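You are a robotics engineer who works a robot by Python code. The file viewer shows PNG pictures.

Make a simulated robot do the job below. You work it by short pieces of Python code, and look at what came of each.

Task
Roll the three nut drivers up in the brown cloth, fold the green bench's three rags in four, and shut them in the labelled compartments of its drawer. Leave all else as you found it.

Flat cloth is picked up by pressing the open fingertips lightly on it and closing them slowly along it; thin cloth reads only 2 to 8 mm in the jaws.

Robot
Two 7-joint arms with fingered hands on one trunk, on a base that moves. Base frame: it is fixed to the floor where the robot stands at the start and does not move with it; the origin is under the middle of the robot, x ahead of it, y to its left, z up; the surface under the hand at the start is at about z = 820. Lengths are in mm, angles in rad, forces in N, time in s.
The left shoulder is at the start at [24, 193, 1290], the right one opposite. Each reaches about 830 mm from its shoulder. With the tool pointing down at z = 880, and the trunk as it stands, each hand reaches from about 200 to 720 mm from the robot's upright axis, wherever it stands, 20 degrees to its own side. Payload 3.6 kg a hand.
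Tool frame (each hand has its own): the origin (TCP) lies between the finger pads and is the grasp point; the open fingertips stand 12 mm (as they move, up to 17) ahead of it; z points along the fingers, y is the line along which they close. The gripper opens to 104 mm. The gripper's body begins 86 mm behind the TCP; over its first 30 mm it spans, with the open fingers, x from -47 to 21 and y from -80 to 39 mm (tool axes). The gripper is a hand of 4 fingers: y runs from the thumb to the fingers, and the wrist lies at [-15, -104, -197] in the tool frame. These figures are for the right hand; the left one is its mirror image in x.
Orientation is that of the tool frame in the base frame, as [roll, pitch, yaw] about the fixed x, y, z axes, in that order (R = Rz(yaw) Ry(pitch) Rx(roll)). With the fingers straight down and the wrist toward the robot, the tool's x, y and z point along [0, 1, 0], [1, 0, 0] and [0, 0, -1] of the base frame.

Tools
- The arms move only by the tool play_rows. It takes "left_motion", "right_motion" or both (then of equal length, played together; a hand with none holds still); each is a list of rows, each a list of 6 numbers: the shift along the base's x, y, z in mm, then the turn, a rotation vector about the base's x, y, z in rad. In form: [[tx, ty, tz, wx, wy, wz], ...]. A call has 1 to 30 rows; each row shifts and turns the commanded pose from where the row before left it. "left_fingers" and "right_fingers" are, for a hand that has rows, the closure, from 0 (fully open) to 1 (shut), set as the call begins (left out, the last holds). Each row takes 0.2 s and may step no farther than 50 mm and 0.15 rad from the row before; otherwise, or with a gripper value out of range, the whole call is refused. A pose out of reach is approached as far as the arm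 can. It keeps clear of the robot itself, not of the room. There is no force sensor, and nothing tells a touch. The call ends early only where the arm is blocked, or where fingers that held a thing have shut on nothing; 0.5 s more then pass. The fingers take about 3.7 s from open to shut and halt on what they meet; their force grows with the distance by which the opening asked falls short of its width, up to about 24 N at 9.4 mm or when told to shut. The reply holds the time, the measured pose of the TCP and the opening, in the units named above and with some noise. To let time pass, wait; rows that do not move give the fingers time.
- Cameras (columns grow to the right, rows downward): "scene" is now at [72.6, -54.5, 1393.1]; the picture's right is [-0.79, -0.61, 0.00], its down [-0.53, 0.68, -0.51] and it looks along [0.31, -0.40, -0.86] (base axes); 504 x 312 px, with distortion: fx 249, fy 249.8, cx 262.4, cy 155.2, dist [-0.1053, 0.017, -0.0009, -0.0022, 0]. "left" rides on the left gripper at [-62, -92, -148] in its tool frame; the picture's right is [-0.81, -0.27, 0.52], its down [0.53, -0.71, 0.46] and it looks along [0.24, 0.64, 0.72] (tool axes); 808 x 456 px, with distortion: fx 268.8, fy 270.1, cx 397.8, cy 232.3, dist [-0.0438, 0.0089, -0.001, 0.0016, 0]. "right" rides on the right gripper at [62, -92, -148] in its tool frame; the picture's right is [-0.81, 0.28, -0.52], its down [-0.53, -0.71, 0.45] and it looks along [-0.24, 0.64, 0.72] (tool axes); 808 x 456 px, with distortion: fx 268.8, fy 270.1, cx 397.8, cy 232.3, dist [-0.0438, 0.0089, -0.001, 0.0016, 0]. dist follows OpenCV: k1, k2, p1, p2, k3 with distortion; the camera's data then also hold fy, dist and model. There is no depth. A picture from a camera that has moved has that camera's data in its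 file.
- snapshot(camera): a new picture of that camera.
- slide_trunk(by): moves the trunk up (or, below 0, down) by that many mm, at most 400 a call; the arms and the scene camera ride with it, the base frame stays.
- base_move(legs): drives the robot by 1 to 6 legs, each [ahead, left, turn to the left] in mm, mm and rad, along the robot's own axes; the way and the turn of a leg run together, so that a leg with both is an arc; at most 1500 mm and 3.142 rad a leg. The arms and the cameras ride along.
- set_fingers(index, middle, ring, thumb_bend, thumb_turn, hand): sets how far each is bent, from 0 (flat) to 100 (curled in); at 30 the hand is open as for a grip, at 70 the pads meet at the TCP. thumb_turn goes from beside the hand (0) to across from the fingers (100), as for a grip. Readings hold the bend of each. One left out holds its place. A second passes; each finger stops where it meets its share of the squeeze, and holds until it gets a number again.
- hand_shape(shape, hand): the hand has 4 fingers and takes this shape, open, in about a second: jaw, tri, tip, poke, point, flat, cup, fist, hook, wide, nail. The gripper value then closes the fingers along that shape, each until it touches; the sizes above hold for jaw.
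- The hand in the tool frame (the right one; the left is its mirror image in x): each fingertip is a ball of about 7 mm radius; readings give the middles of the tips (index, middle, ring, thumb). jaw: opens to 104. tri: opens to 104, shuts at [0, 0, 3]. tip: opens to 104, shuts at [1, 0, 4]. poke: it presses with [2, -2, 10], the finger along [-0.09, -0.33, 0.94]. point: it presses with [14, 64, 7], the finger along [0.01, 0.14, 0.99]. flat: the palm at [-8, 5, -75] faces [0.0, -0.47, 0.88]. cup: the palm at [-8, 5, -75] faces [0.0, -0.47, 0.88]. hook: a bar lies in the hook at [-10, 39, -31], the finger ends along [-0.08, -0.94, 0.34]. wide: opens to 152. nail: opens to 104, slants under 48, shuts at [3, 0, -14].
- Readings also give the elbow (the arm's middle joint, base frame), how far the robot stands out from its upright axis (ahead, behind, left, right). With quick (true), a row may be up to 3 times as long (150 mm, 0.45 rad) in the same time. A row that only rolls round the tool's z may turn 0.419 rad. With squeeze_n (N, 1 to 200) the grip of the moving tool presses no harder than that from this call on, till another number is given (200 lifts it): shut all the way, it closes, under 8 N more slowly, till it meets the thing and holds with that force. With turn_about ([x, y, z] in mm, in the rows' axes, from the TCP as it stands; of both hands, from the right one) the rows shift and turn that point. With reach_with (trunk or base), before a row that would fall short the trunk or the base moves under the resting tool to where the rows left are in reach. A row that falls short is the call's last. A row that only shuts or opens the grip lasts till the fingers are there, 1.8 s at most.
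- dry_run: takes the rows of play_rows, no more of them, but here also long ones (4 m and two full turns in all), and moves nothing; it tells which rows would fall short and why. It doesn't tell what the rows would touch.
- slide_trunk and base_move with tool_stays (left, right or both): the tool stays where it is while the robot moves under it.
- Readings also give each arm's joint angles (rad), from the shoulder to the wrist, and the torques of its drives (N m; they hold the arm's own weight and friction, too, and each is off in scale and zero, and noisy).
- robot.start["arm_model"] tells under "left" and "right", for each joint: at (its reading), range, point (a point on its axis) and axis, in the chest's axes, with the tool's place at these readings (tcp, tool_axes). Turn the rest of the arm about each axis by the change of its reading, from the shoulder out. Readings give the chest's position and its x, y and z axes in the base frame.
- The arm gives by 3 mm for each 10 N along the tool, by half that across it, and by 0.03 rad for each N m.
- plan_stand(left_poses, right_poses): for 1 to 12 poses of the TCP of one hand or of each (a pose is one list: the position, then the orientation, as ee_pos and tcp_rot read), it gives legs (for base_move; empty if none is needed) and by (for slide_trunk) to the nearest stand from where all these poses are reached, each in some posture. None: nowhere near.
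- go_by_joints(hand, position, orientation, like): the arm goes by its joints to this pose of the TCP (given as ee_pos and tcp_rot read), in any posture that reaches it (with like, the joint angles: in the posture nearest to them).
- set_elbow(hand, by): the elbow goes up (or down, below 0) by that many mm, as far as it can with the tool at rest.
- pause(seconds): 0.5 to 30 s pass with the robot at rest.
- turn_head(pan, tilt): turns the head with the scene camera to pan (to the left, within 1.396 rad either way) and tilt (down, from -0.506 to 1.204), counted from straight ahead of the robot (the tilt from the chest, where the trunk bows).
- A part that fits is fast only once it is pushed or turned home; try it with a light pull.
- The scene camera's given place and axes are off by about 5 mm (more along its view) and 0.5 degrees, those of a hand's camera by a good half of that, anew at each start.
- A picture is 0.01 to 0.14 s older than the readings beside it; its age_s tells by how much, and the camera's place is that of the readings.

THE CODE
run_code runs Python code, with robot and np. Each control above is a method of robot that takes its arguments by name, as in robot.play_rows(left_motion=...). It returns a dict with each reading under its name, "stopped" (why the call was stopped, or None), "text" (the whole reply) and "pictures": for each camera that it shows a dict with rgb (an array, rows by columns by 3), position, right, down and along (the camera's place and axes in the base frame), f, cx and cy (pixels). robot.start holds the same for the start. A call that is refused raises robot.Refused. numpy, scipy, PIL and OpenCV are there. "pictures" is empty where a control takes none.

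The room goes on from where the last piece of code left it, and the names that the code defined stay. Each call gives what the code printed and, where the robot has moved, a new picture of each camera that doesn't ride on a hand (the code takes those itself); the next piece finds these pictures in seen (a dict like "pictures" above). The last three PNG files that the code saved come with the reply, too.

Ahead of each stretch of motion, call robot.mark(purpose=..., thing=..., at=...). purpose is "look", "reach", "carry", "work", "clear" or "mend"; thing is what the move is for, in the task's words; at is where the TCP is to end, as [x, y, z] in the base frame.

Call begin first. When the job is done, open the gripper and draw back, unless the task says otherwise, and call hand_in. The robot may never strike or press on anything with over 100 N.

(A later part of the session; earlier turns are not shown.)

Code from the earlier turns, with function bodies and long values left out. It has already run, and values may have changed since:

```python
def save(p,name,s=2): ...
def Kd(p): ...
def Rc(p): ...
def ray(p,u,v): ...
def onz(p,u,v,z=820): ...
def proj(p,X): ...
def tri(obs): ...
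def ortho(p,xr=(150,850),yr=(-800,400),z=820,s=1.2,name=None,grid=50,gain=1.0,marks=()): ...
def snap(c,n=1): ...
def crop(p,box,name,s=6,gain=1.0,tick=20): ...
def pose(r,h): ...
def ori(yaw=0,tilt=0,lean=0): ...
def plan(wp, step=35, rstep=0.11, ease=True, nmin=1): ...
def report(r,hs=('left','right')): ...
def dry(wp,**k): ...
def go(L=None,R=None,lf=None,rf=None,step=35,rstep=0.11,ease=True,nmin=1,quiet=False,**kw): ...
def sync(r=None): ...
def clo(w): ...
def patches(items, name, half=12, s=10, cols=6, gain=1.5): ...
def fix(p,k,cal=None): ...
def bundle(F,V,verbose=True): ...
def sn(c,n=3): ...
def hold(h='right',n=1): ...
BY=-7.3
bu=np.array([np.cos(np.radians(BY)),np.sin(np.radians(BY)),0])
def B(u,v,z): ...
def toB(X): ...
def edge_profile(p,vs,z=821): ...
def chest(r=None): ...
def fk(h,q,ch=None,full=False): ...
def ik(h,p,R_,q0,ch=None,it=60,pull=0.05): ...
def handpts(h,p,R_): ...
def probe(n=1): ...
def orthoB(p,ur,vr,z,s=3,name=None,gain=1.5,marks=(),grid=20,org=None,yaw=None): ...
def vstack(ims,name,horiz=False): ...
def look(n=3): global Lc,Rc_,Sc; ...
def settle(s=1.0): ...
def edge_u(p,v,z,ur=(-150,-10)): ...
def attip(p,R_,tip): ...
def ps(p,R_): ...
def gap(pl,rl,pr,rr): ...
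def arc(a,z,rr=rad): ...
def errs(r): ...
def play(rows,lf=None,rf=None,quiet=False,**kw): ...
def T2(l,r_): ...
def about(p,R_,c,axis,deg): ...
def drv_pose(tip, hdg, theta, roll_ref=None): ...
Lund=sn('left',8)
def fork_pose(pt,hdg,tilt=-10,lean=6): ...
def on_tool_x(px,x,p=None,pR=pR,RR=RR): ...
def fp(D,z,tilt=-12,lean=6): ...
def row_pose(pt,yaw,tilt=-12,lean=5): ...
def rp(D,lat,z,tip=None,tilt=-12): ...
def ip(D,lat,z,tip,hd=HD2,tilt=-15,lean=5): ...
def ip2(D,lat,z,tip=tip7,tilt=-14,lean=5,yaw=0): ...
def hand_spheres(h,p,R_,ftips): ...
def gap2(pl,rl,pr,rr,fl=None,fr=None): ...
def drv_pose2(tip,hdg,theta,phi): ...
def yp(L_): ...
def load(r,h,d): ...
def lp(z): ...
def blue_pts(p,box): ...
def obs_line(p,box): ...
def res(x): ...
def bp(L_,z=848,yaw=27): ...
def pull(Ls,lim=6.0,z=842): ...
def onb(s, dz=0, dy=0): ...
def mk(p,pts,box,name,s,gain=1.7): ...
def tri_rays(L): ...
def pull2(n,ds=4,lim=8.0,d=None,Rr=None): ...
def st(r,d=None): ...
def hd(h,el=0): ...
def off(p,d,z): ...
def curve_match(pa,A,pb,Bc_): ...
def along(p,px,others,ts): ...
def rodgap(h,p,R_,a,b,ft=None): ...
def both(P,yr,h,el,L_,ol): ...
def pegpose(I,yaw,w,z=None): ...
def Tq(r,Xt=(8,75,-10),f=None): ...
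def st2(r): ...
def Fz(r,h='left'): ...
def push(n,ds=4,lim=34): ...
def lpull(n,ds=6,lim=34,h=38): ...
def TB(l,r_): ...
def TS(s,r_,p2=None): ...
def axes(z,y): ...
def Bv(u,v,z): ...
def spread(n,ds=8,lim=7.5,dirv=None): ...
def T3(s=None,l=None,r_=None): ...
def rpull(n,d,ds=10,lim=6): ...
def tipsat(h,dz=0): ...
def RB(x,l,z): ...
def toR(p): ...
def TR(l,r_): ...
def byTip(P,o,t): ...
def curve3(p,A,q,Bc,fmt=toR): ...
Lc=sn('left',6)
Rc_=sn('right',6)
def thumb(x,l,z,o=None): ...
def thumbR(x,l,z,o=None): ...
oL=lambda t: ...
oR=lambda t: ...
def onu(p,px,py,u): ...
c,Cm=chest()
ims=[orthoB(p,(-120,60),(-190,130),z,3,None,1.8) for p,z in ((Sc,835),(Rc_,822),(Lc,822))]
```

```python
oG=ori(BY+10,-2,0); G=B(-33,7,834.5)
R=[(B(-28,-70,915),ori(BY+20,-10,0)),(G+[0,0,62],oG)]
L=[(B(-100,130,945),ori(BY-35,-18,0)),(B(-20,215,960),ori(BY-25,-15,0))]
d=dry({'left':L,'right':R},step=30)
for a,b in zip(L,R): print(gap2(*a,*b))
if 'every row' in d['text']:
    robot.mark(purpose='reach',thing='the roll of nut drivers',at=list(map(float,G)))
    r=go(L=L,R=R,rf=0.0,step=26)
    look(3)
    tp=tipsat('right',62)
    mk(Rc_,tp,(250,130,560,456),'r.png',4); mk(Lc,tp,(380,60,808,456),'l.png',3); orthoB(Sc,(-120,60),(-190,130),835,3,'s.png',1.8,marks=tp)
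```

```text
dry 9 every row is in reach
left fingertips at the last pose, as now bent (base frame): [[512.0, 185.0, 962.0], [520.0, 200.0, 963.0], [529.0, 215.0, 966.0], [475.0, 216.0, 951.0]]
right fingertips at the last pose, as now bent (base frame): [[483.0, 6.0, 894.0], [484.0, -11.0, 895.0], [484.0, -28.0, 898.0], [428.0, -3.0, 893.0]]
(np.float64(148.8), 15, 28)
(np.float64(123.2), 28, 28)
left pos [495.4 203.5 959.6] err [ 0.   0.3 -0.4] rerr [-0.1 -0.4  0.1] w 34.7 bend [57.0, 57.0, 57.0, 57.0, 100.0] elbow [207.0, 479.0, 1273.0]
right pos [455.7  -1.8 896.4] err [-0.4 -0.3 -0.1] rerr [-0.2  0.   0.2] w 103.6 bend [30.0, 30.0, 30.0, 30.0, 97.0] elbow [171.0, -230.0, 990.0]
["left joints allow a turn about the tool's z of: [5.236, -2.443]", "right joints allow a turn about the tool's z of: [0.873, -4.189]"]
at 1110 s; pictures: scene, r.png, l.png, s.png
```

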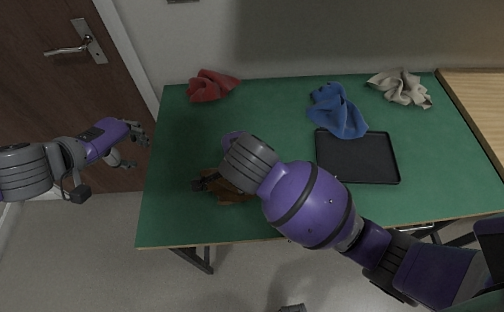

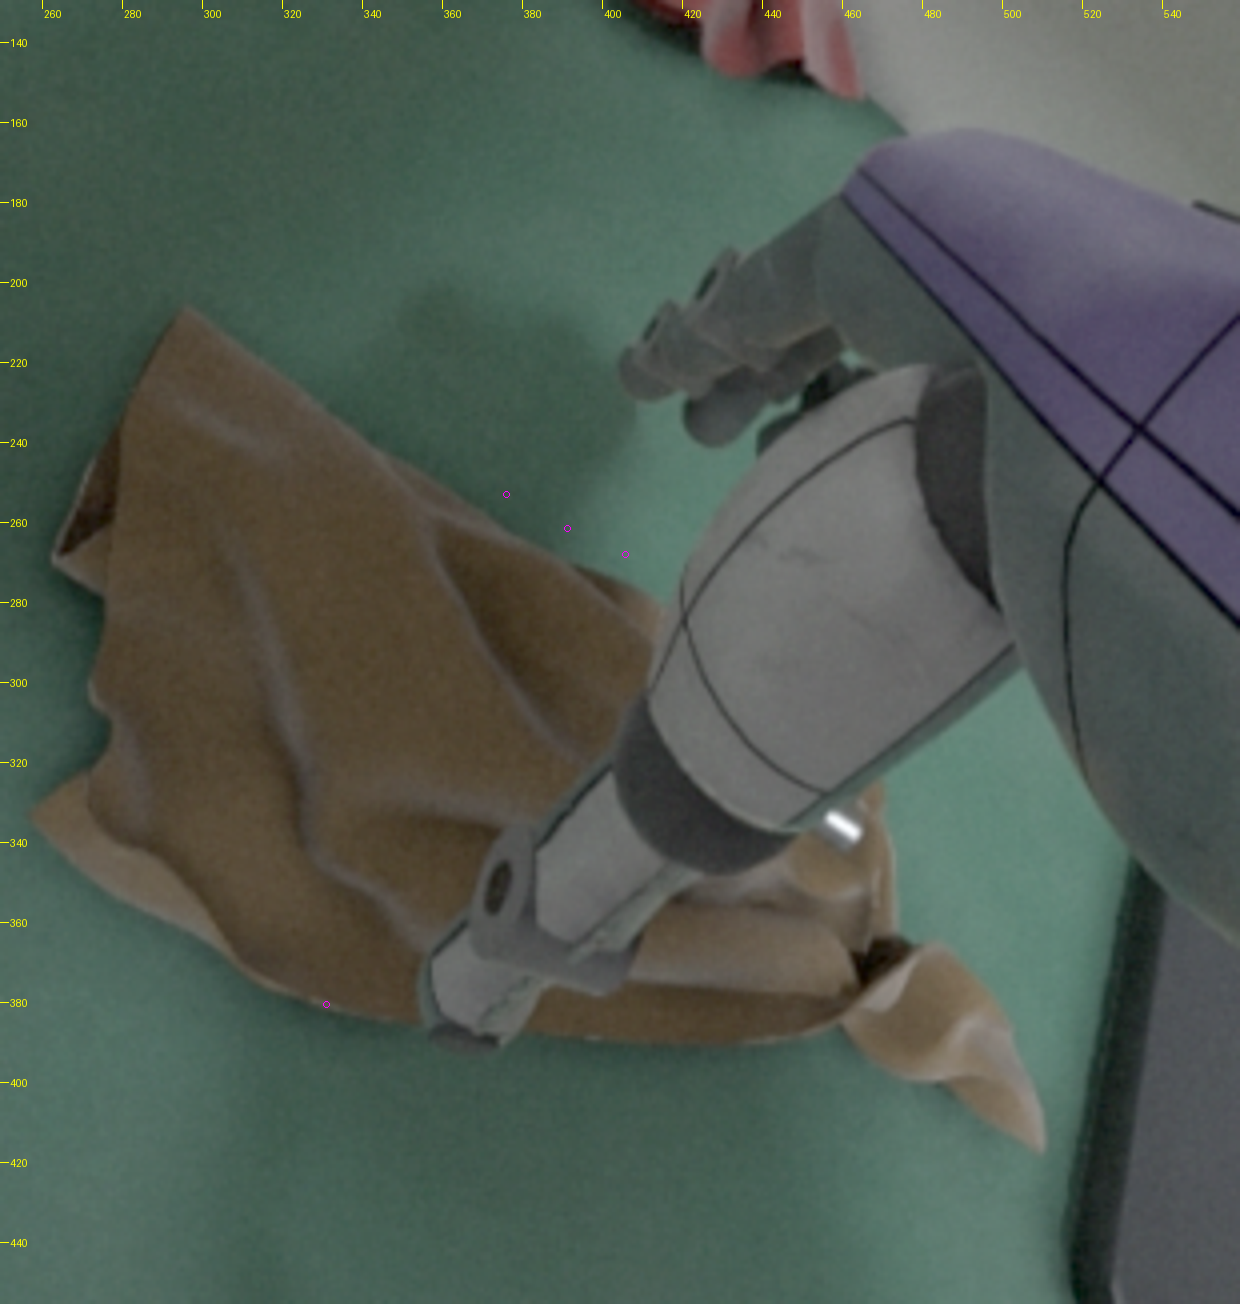

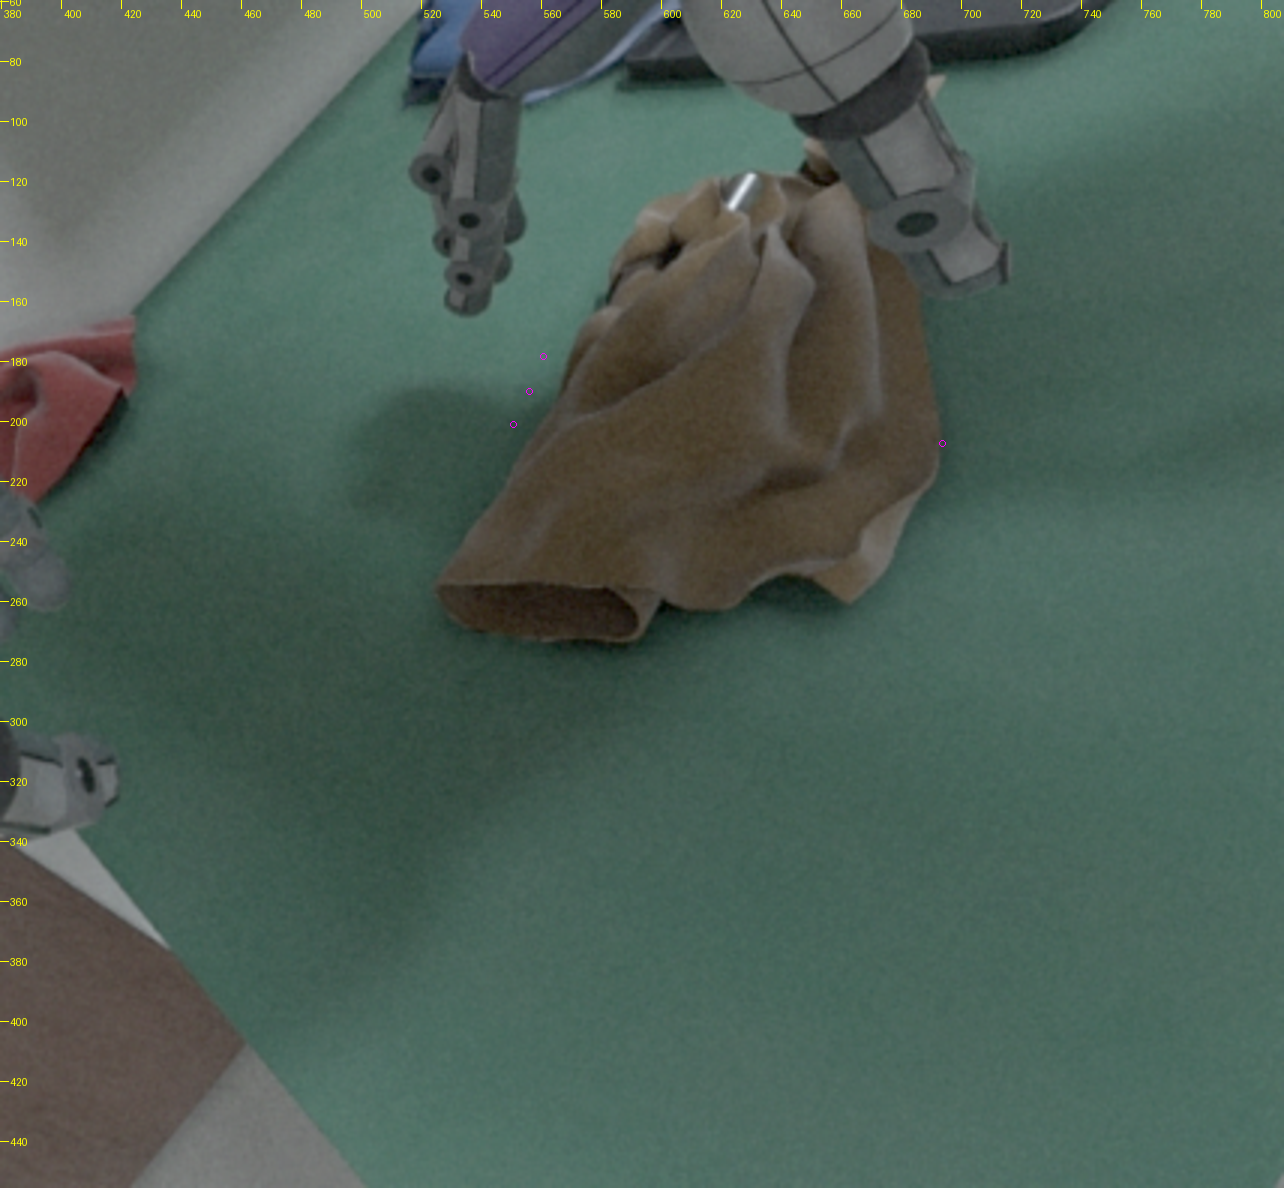

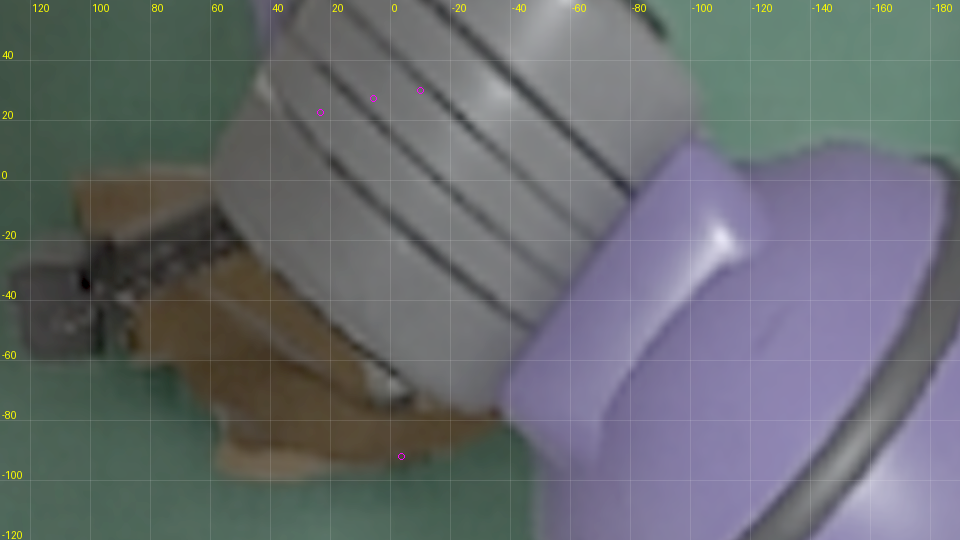

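```python
G=B(-40,6,834.5)
r=go(R=[(G+[0,0,25],oG),(G,oG)],step=[20,10])
r=play(hold('right',1),rf=1.0,squeeze_n=7)
r=play(hold('right',10),rf=1.0,squeeze_n=7)
look(3)
crop(Rc_,(150,100,600,456),'r.png',3,1.8); crop(Lc,(440,60,808,340),'l.png',4,1.8)
```

```text
right pos [449.   -2.2 834.7] err [ 0.  -0.6  0.2] rerr [-0.2 -0.1  0.2] w 103.6 bend [30.0, 30.0, 30.0, 30.0, 97.0] elbow [154.0, -241.0, 987.0]
["right joints allow a turn about the tool's z of: [0.698, -4.189]"]
right pos [448.6  -2.4 835.3] err [-0.4 -0.8  0.8] rerr [-0.2  0.   0.2] w 39.8 bend [36.0, 66.0, 56.0, 59.0, 100.0] elbow [154.0, -241.0, 987.0]
["right joints allow a turn about the tool's z of: [0.698, -4.189]"]
right pos [448.7  -2.5 835.6] err [-0.3 -0.9  1.1] rerr [-0.2  0.   0.2] w 38.9 bend [37.0, 65.0, 57.0, 59.0, 100.0] elbow [154.0, -241.0, 987.0]
["right joints allow a turn about the tool's z of: [0.698, -4.189]"]
at 1118 s; pictures: scene, r.png, l.png
```

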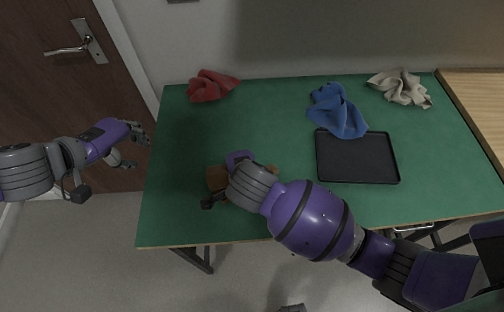

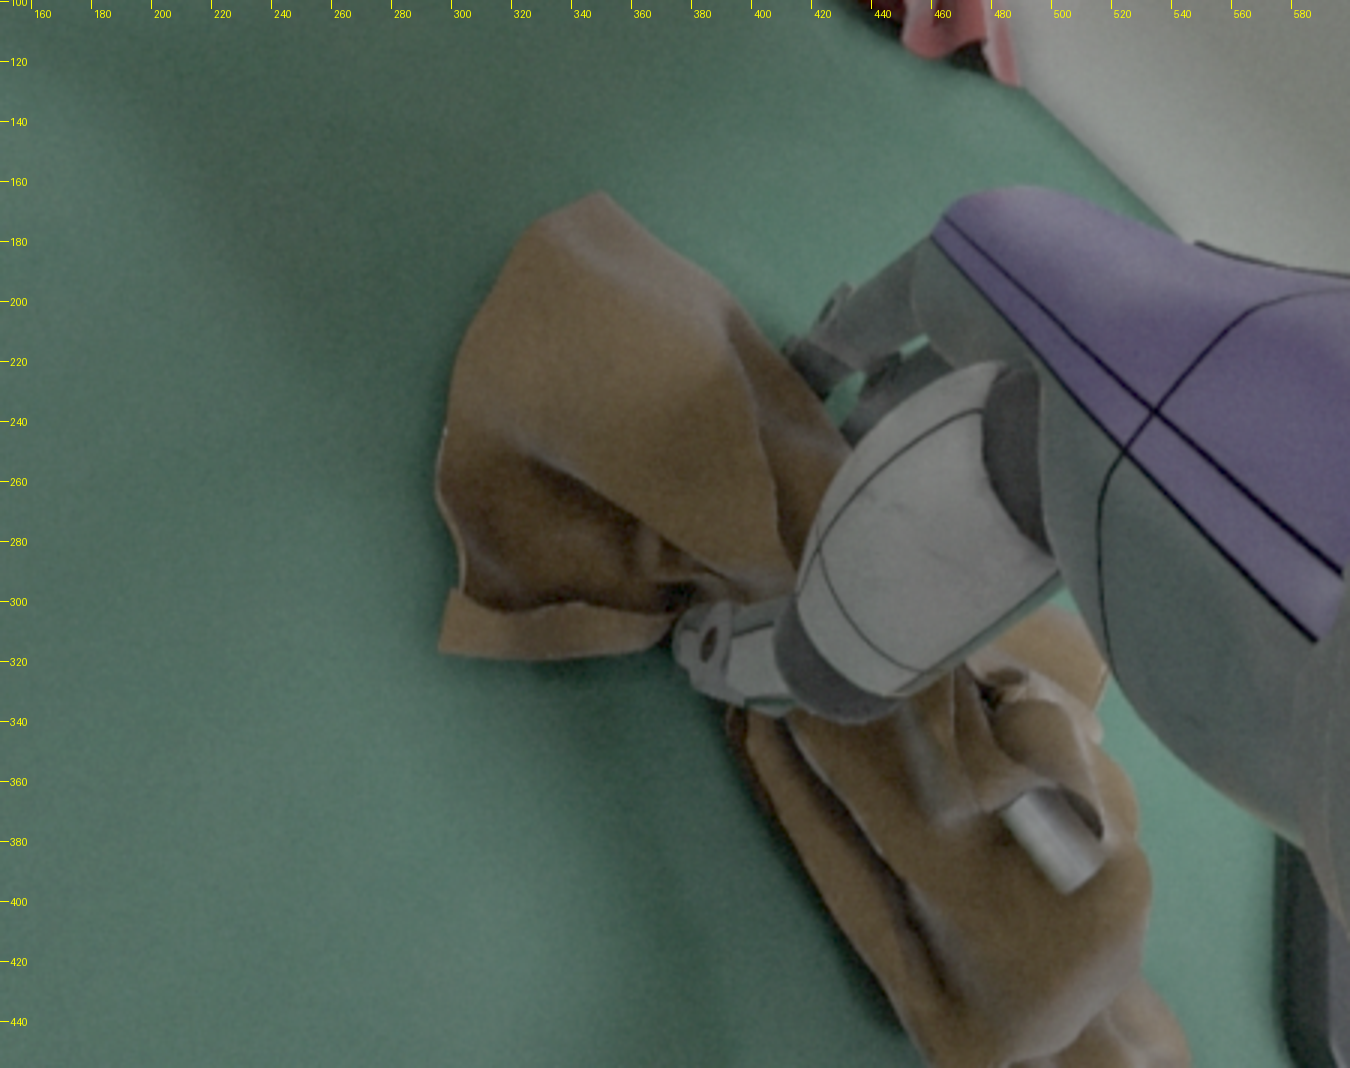

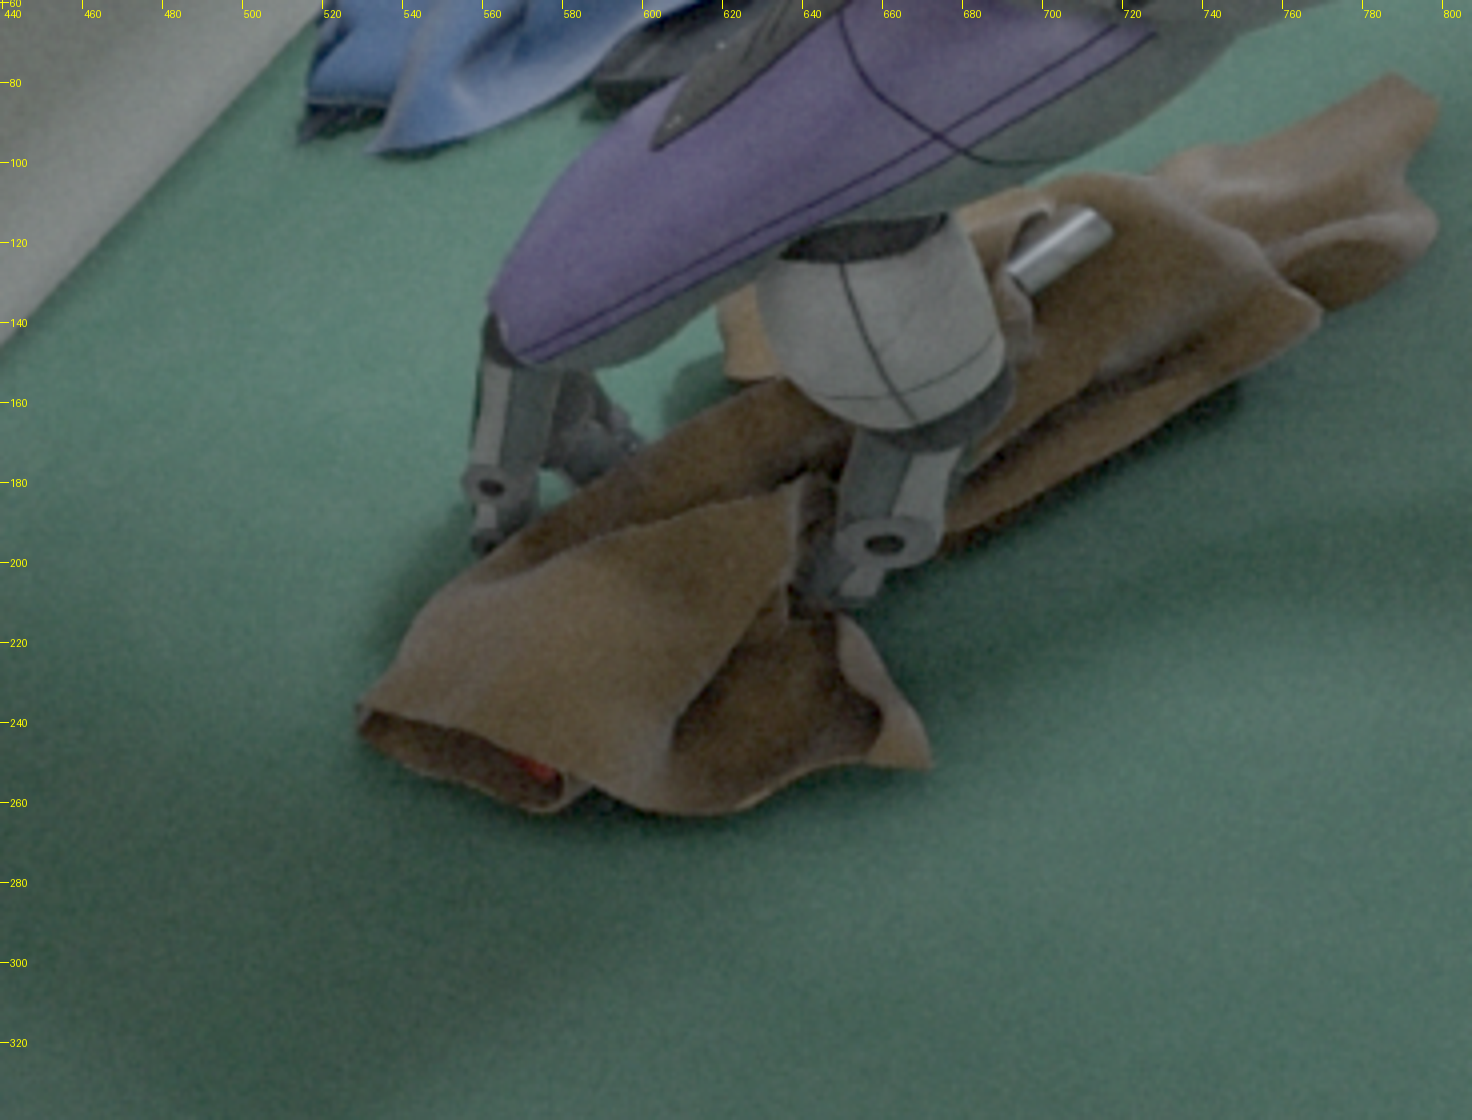

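```python
print('socket',T3(None,(714,114),(511,390)),T3(None,(694,129),(491,367)))
print('left far corner',T3(None,(529,237),(350,164)))
print('K3',T3(None,(672,251),(296,316)))
print([toB(t).round() for t in tipsat('right')])
a=orthoB(Lc,(-150,60),(-190,130),838,3,'a.png',1.8,marks=tipsat('right'));b=orthoB(Rc_,(-150,60),(-190,130),838,3,'b.png',1.8,marks=tipsat('right'))
```

```text
socket (array([-83., -58., 882.]), array([0.2, 0.2]), 291) (array([-74., -51., 873.]), array([0.1, 0.1]), 285)
left far corner (array([  3.,  85., 848.]), array([0.3, 0.3]), 173)
K3 (array([-98.,  45., 832.]), array([0.6, 0.6]), 227)
[array([  6.,  21., 831.]), array([-26.,  -3., 829.]), array([-11., -15., 835.]), array([-62.,   3., 830.])]
at 1118 s; pictures: a.png, b.png
```

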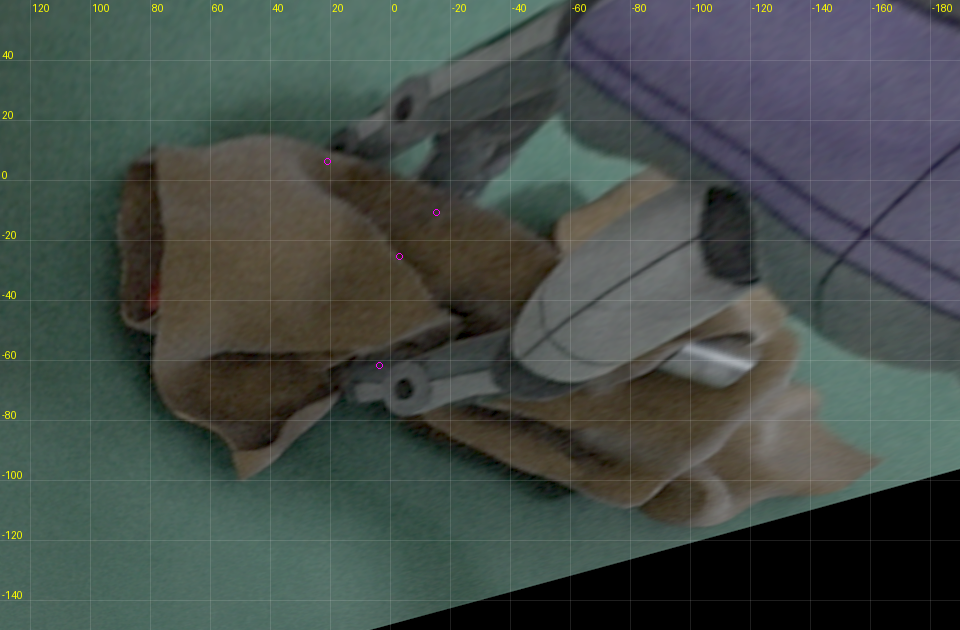

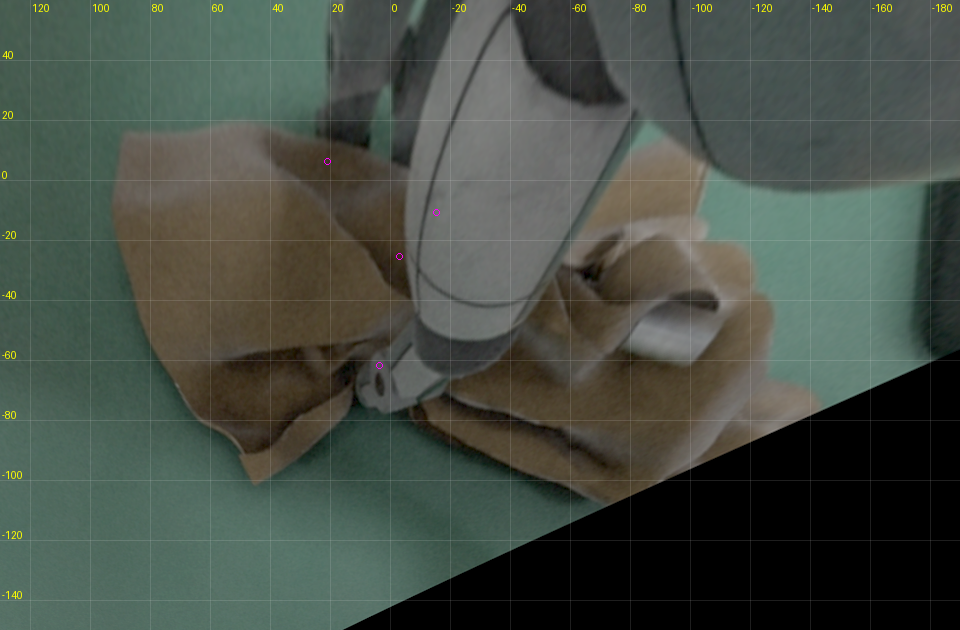

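```python
robot.mark(purpose='carry',thing='the roll of nut drivers',at=list(map(float,B(-122,-290,836))))
r=play(hold('right',3),rf=1.0,squeeze_n=12)
r=go(R=[(G+[0,0,28],oG)],step=7)
look(3)
crop(Rc_,(150,100,600,456),'r.png',3,1.8); crop(Lc,(440,20,808,320),'l.png',4,1.8)
```

```text
right pos [448.5  -2.5 835.4] err [-0.5 -0.9  0.9] rerr [-0.2  0.   0.3] w 38.6 bend [40.0, 64.0, 58.0, 60.0, 100.0] elbow [154.0, -241.0, 987.0]
["right joints allow a turn about the tool's z of: [0.698, -4.189]"]
right pos [449.4  -2.3 862.6] err [ 0.4 -0.7  0.1] rerr [-0.2 -0.1  0.2] w 30.5 bend [43.0, 70.0, 59.0, 62.0, 100.0] elbow [159.0, -239.0, 988.1]
["right joints allow a turn about the tool's z of: [0.873, -4.189]"]
at 1122 s; pictures: scene, r.png, l.png
```

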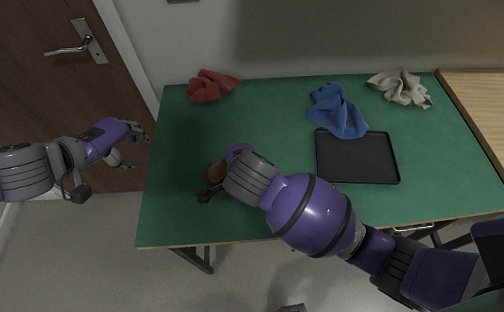

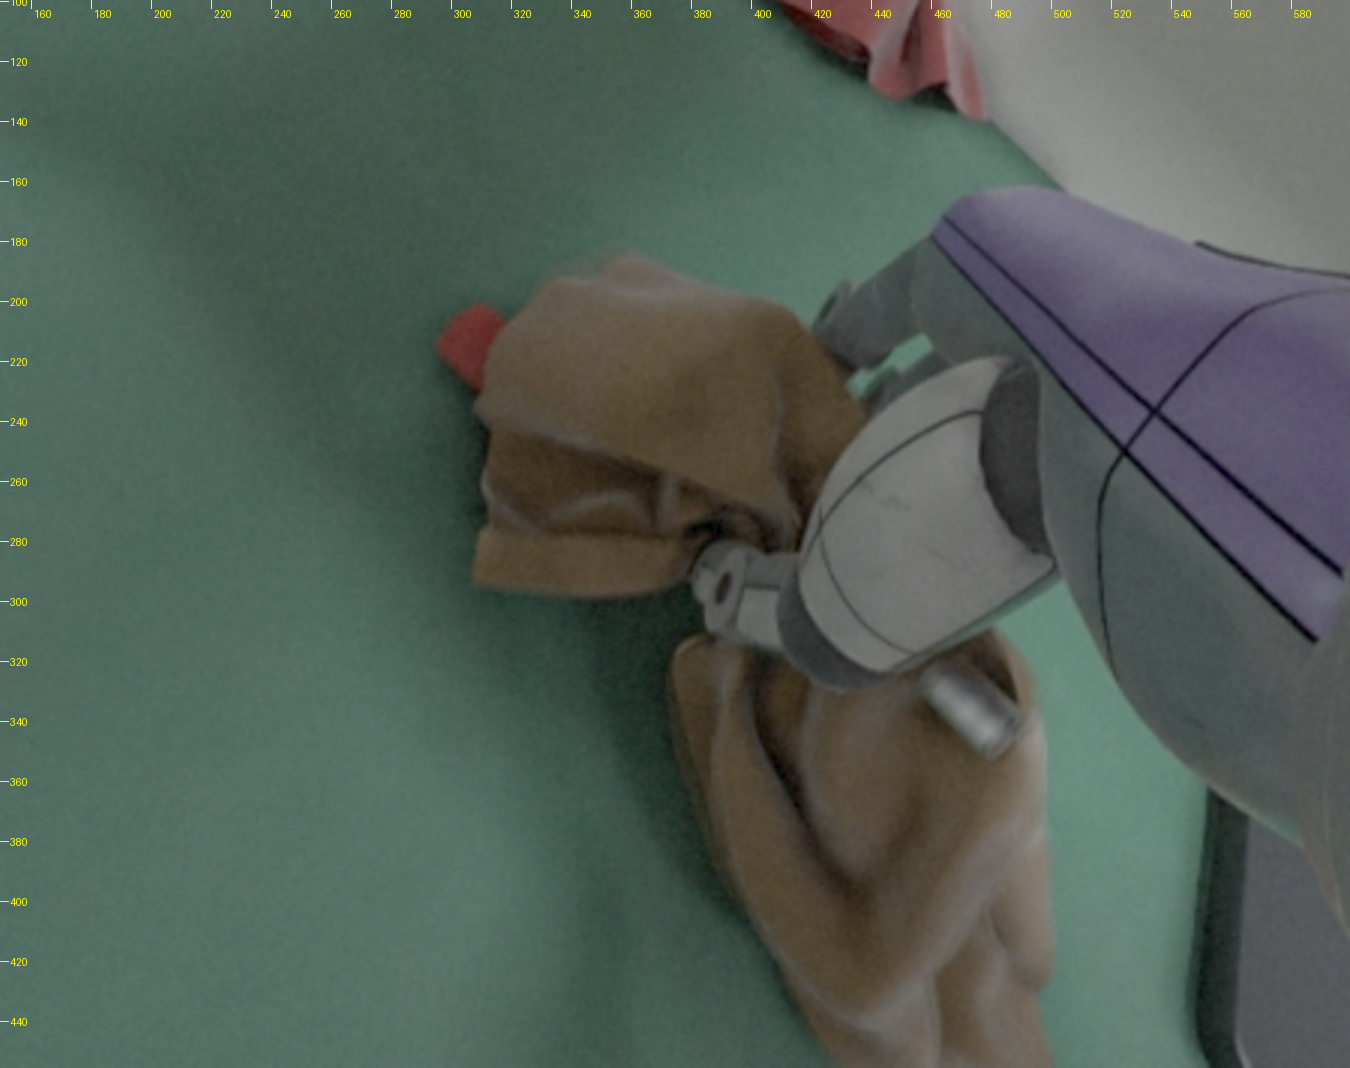

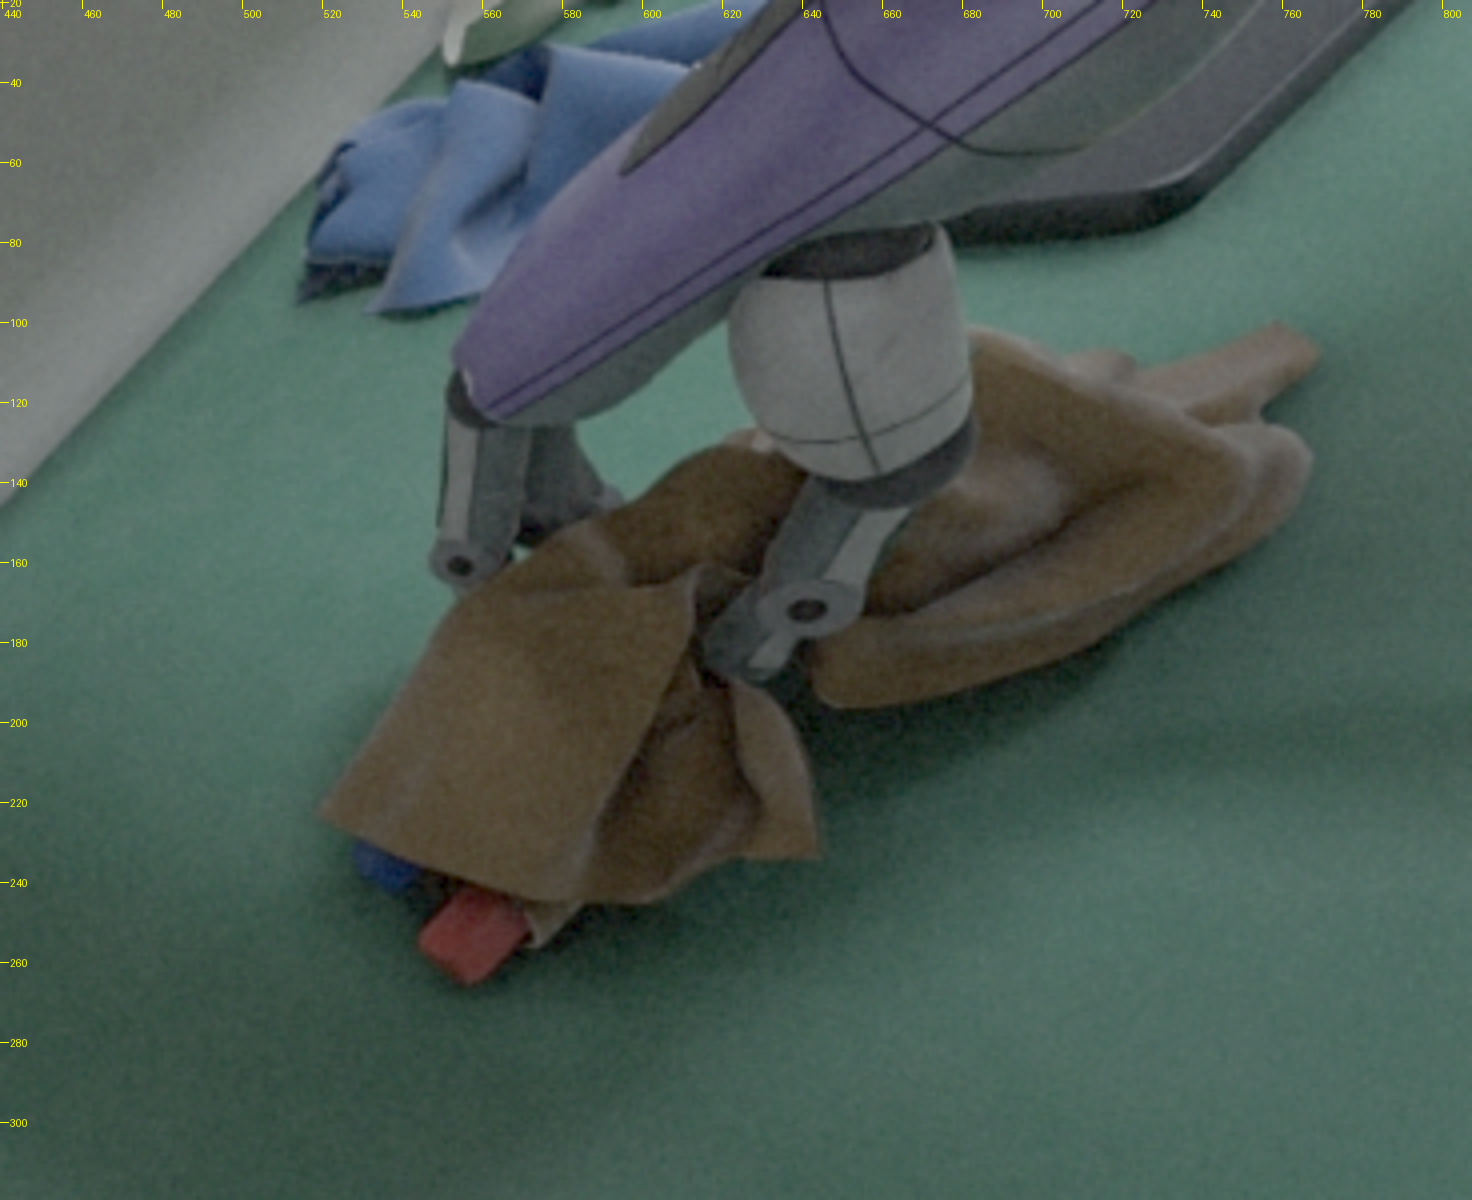

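```python
robot.mark(purpose='mend',thing='the roll of nut drivers',at=list(map(float,B(-50,12,836))))
r=go(R=[(B(-50,12,836),oG)],step=7)
r=play(hold('right',1),rf=clo(92))
r=go(R=[(B(-50,10,870),oG),(B(-60,-60,920),ori(BY+5,-5,10))],step=[12,25])
look(3)
crop(Rc_,(150,100,600,456),'r.png',3,1.8); crop(Lc,(440,20,808,320),'l.png',4,1.8)
```

```text
right pos [439.4   5.3 840.4] err [-0.4 -0.4  4.4] rerr [-0.1 -0.3  0.2] w 9.0 bend [52.0, 71.0, 64.0, 74.0, 100.0] elbow [151.0, -239.0, 986.0]
["right joints allow a turn about the tool's z of: [0.524, -4.189]"]
right pos [439.8   5.  836.3] err [-0.  -0.7  0.3] rerr [-0.2 -0.1  0.2] w 93.5 bend [35.0, 35.0, 35.0, 34.0, 98.0] elbow [151.0, -239.0, 986.0]
["right joints allow a turn about the tool's z of: [0.524, -4.189]"]
right pos [420.4 -65.  920.6] err [-0.4 -0.5  0.6] rerr [ 0.1 -0.3  0.2] w 93.2 bend [35.0, 35.0, 35.0, 33.0, 98.0] elbow [114.0, -310.0, 999.0]
["right joints allow a turn about the tool's z of: [0.873, -5.411]"]
at 1127 s; pictures: scene, r.png, l.png
```

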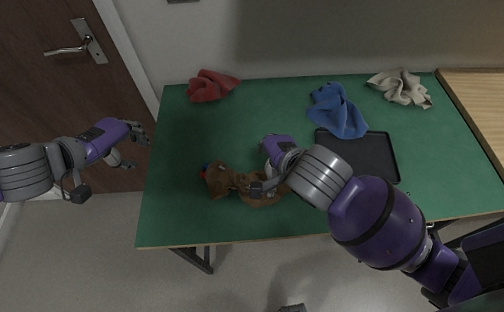

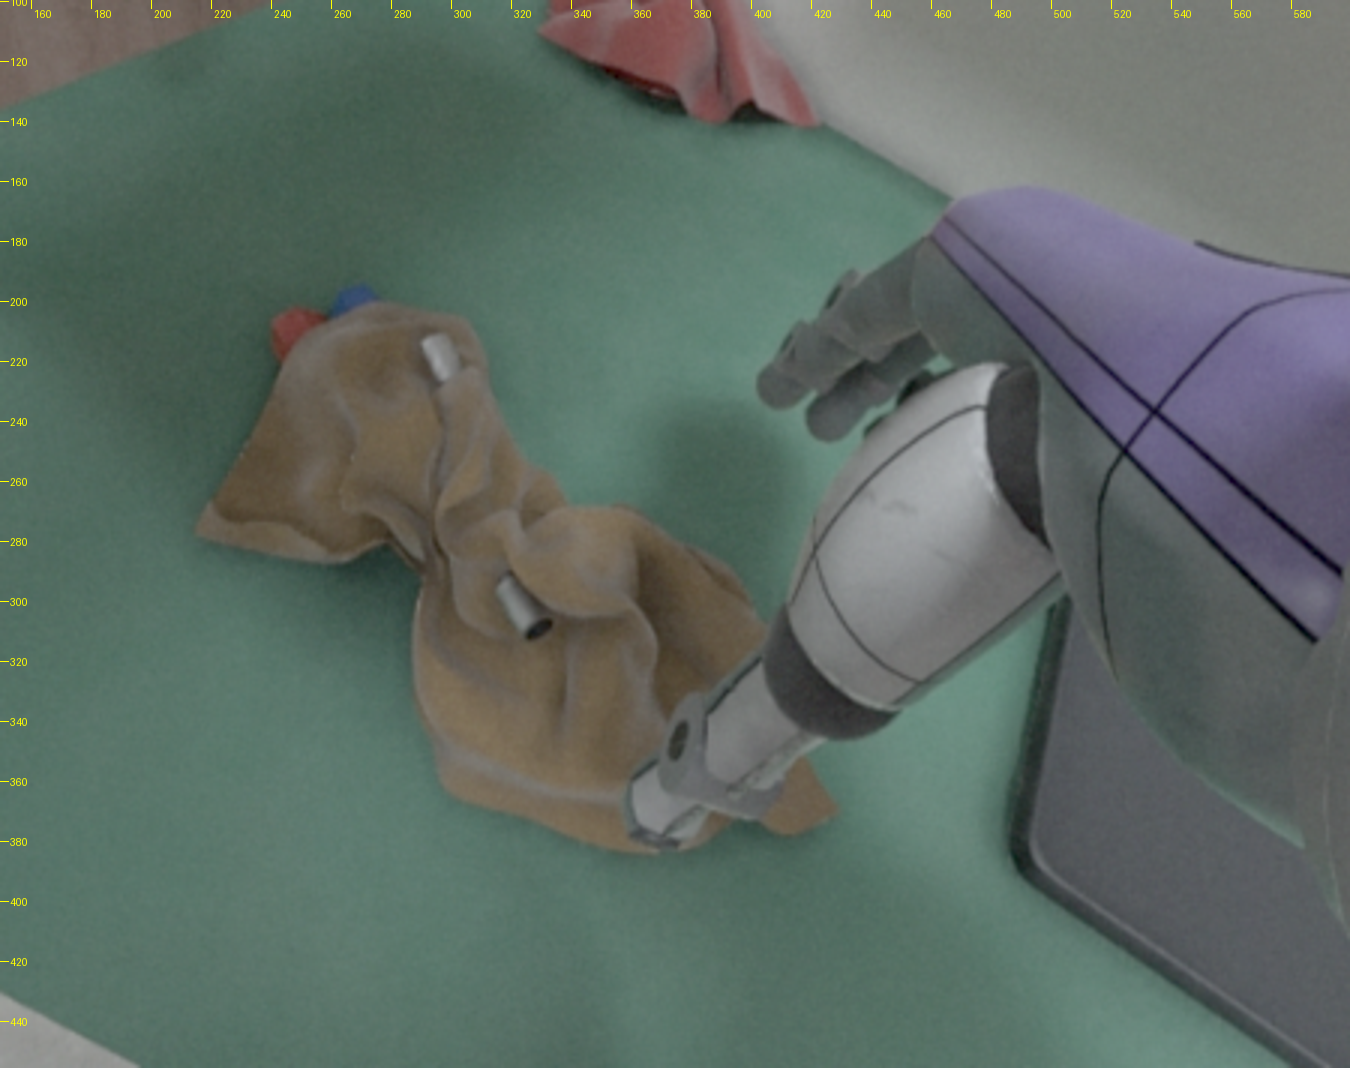

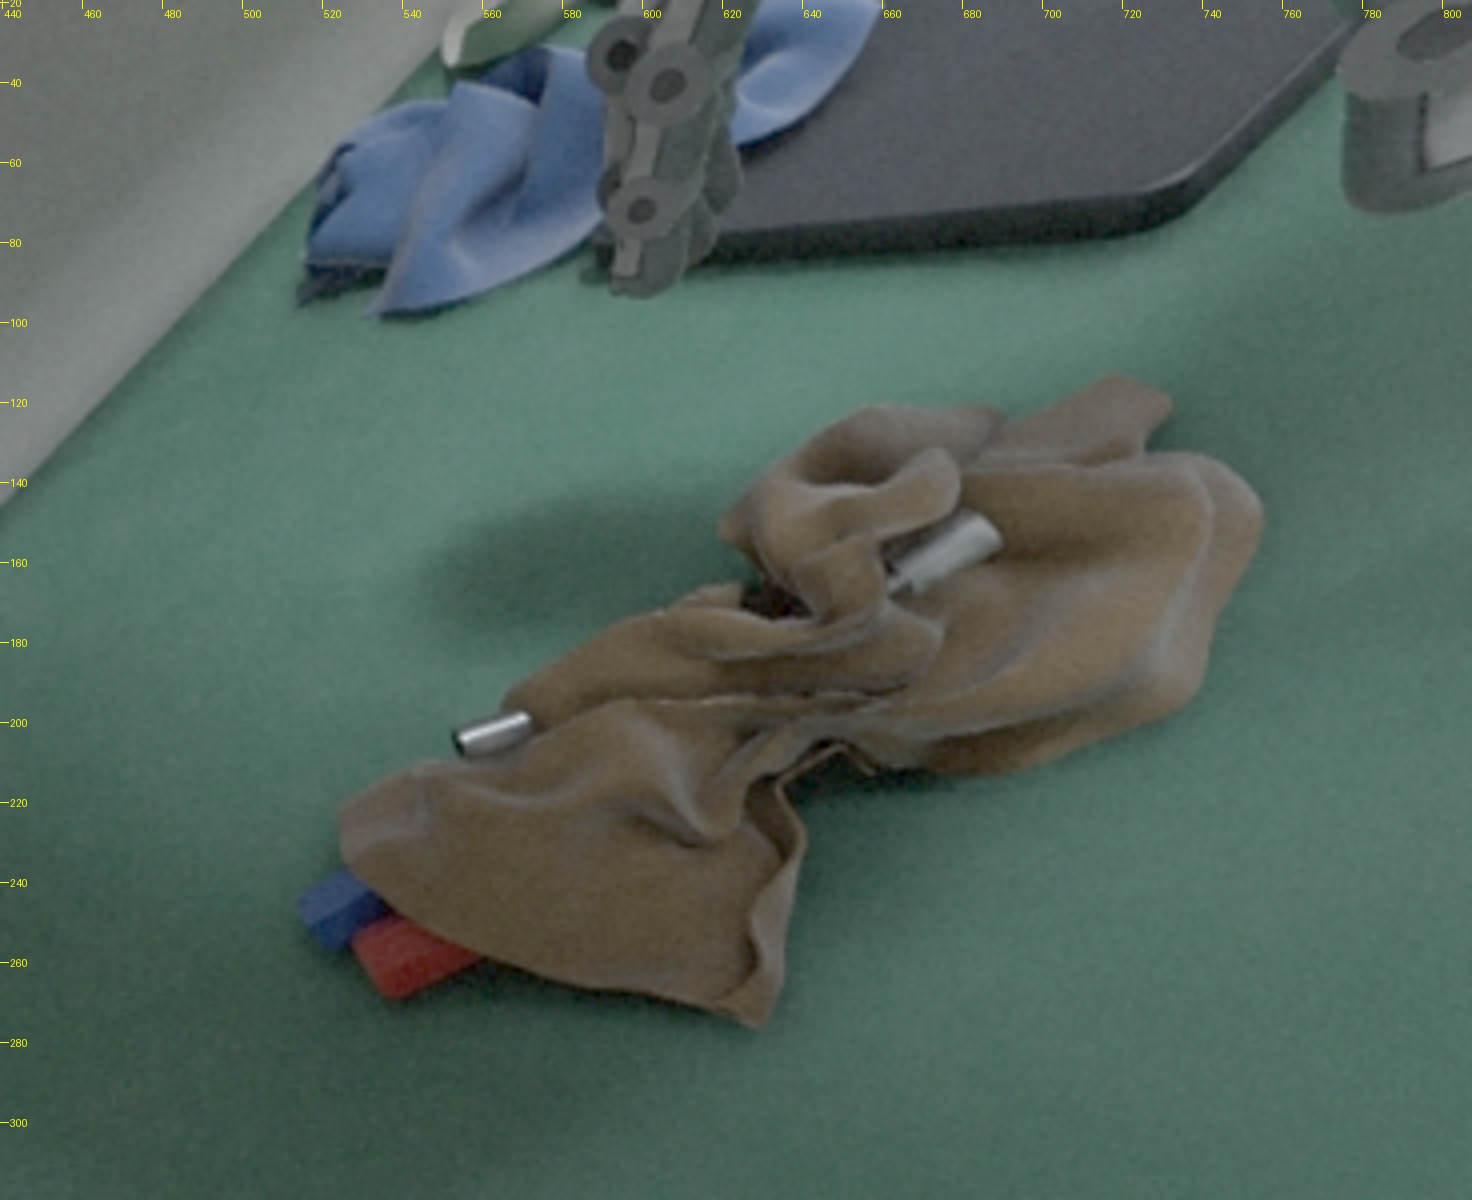

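```python
for n,l,r_ in [('ysock tip',(553,205),(294,212)),('ysock base',(570,199),(299,225)),('bsock tip',(687,152),(329,308)),('bsock base',(666,163),(319,292)),('red butt',(531,256),(245,205)),('blue butt',(516,247),(266,196)),('K3',(631,276),(215,278)),('K2',(731,120),(428,369))]:
    print(n,T3(None,l,r_))
a=orthoB(Lc,(-160,60),(-170,140),838,4,'a.png',1.8);b=orthoB(Rc_,(-160,60),(-170,140),838,4,'b.png',1.8);c=orthoB(Sc,(-160,60),(-170,140),838,4,'c.png',1.8)
```

```text
ysock tip (array([ -8.,  51., 864.]), array([0.7, 0.7]), 190)
ysock base (array([-18.,  39., 863.]), array([0.6, 0.6]), 201)
bsock tip (array([-79., -26., 871.]), array([0.5, 0.5]), 264)
bsock base (array([-71., -13., 870.]), array([0.3, 0.3]), 250)
red butt (array([-11., 102., 841.]), array([2.2, 2.2]), 164)
blue butt (array([ 13.,  97., 838.]), array([1., 1.]), 173)
K3 (array([-83.,  75., 824.]), array([0.5, 0.5]), 206)
K2 (array([ -66., -135.,  820.]), array([5.9, 5.9]), 380)
at 1127 s; pictures: a.png, b.png, c.png
```

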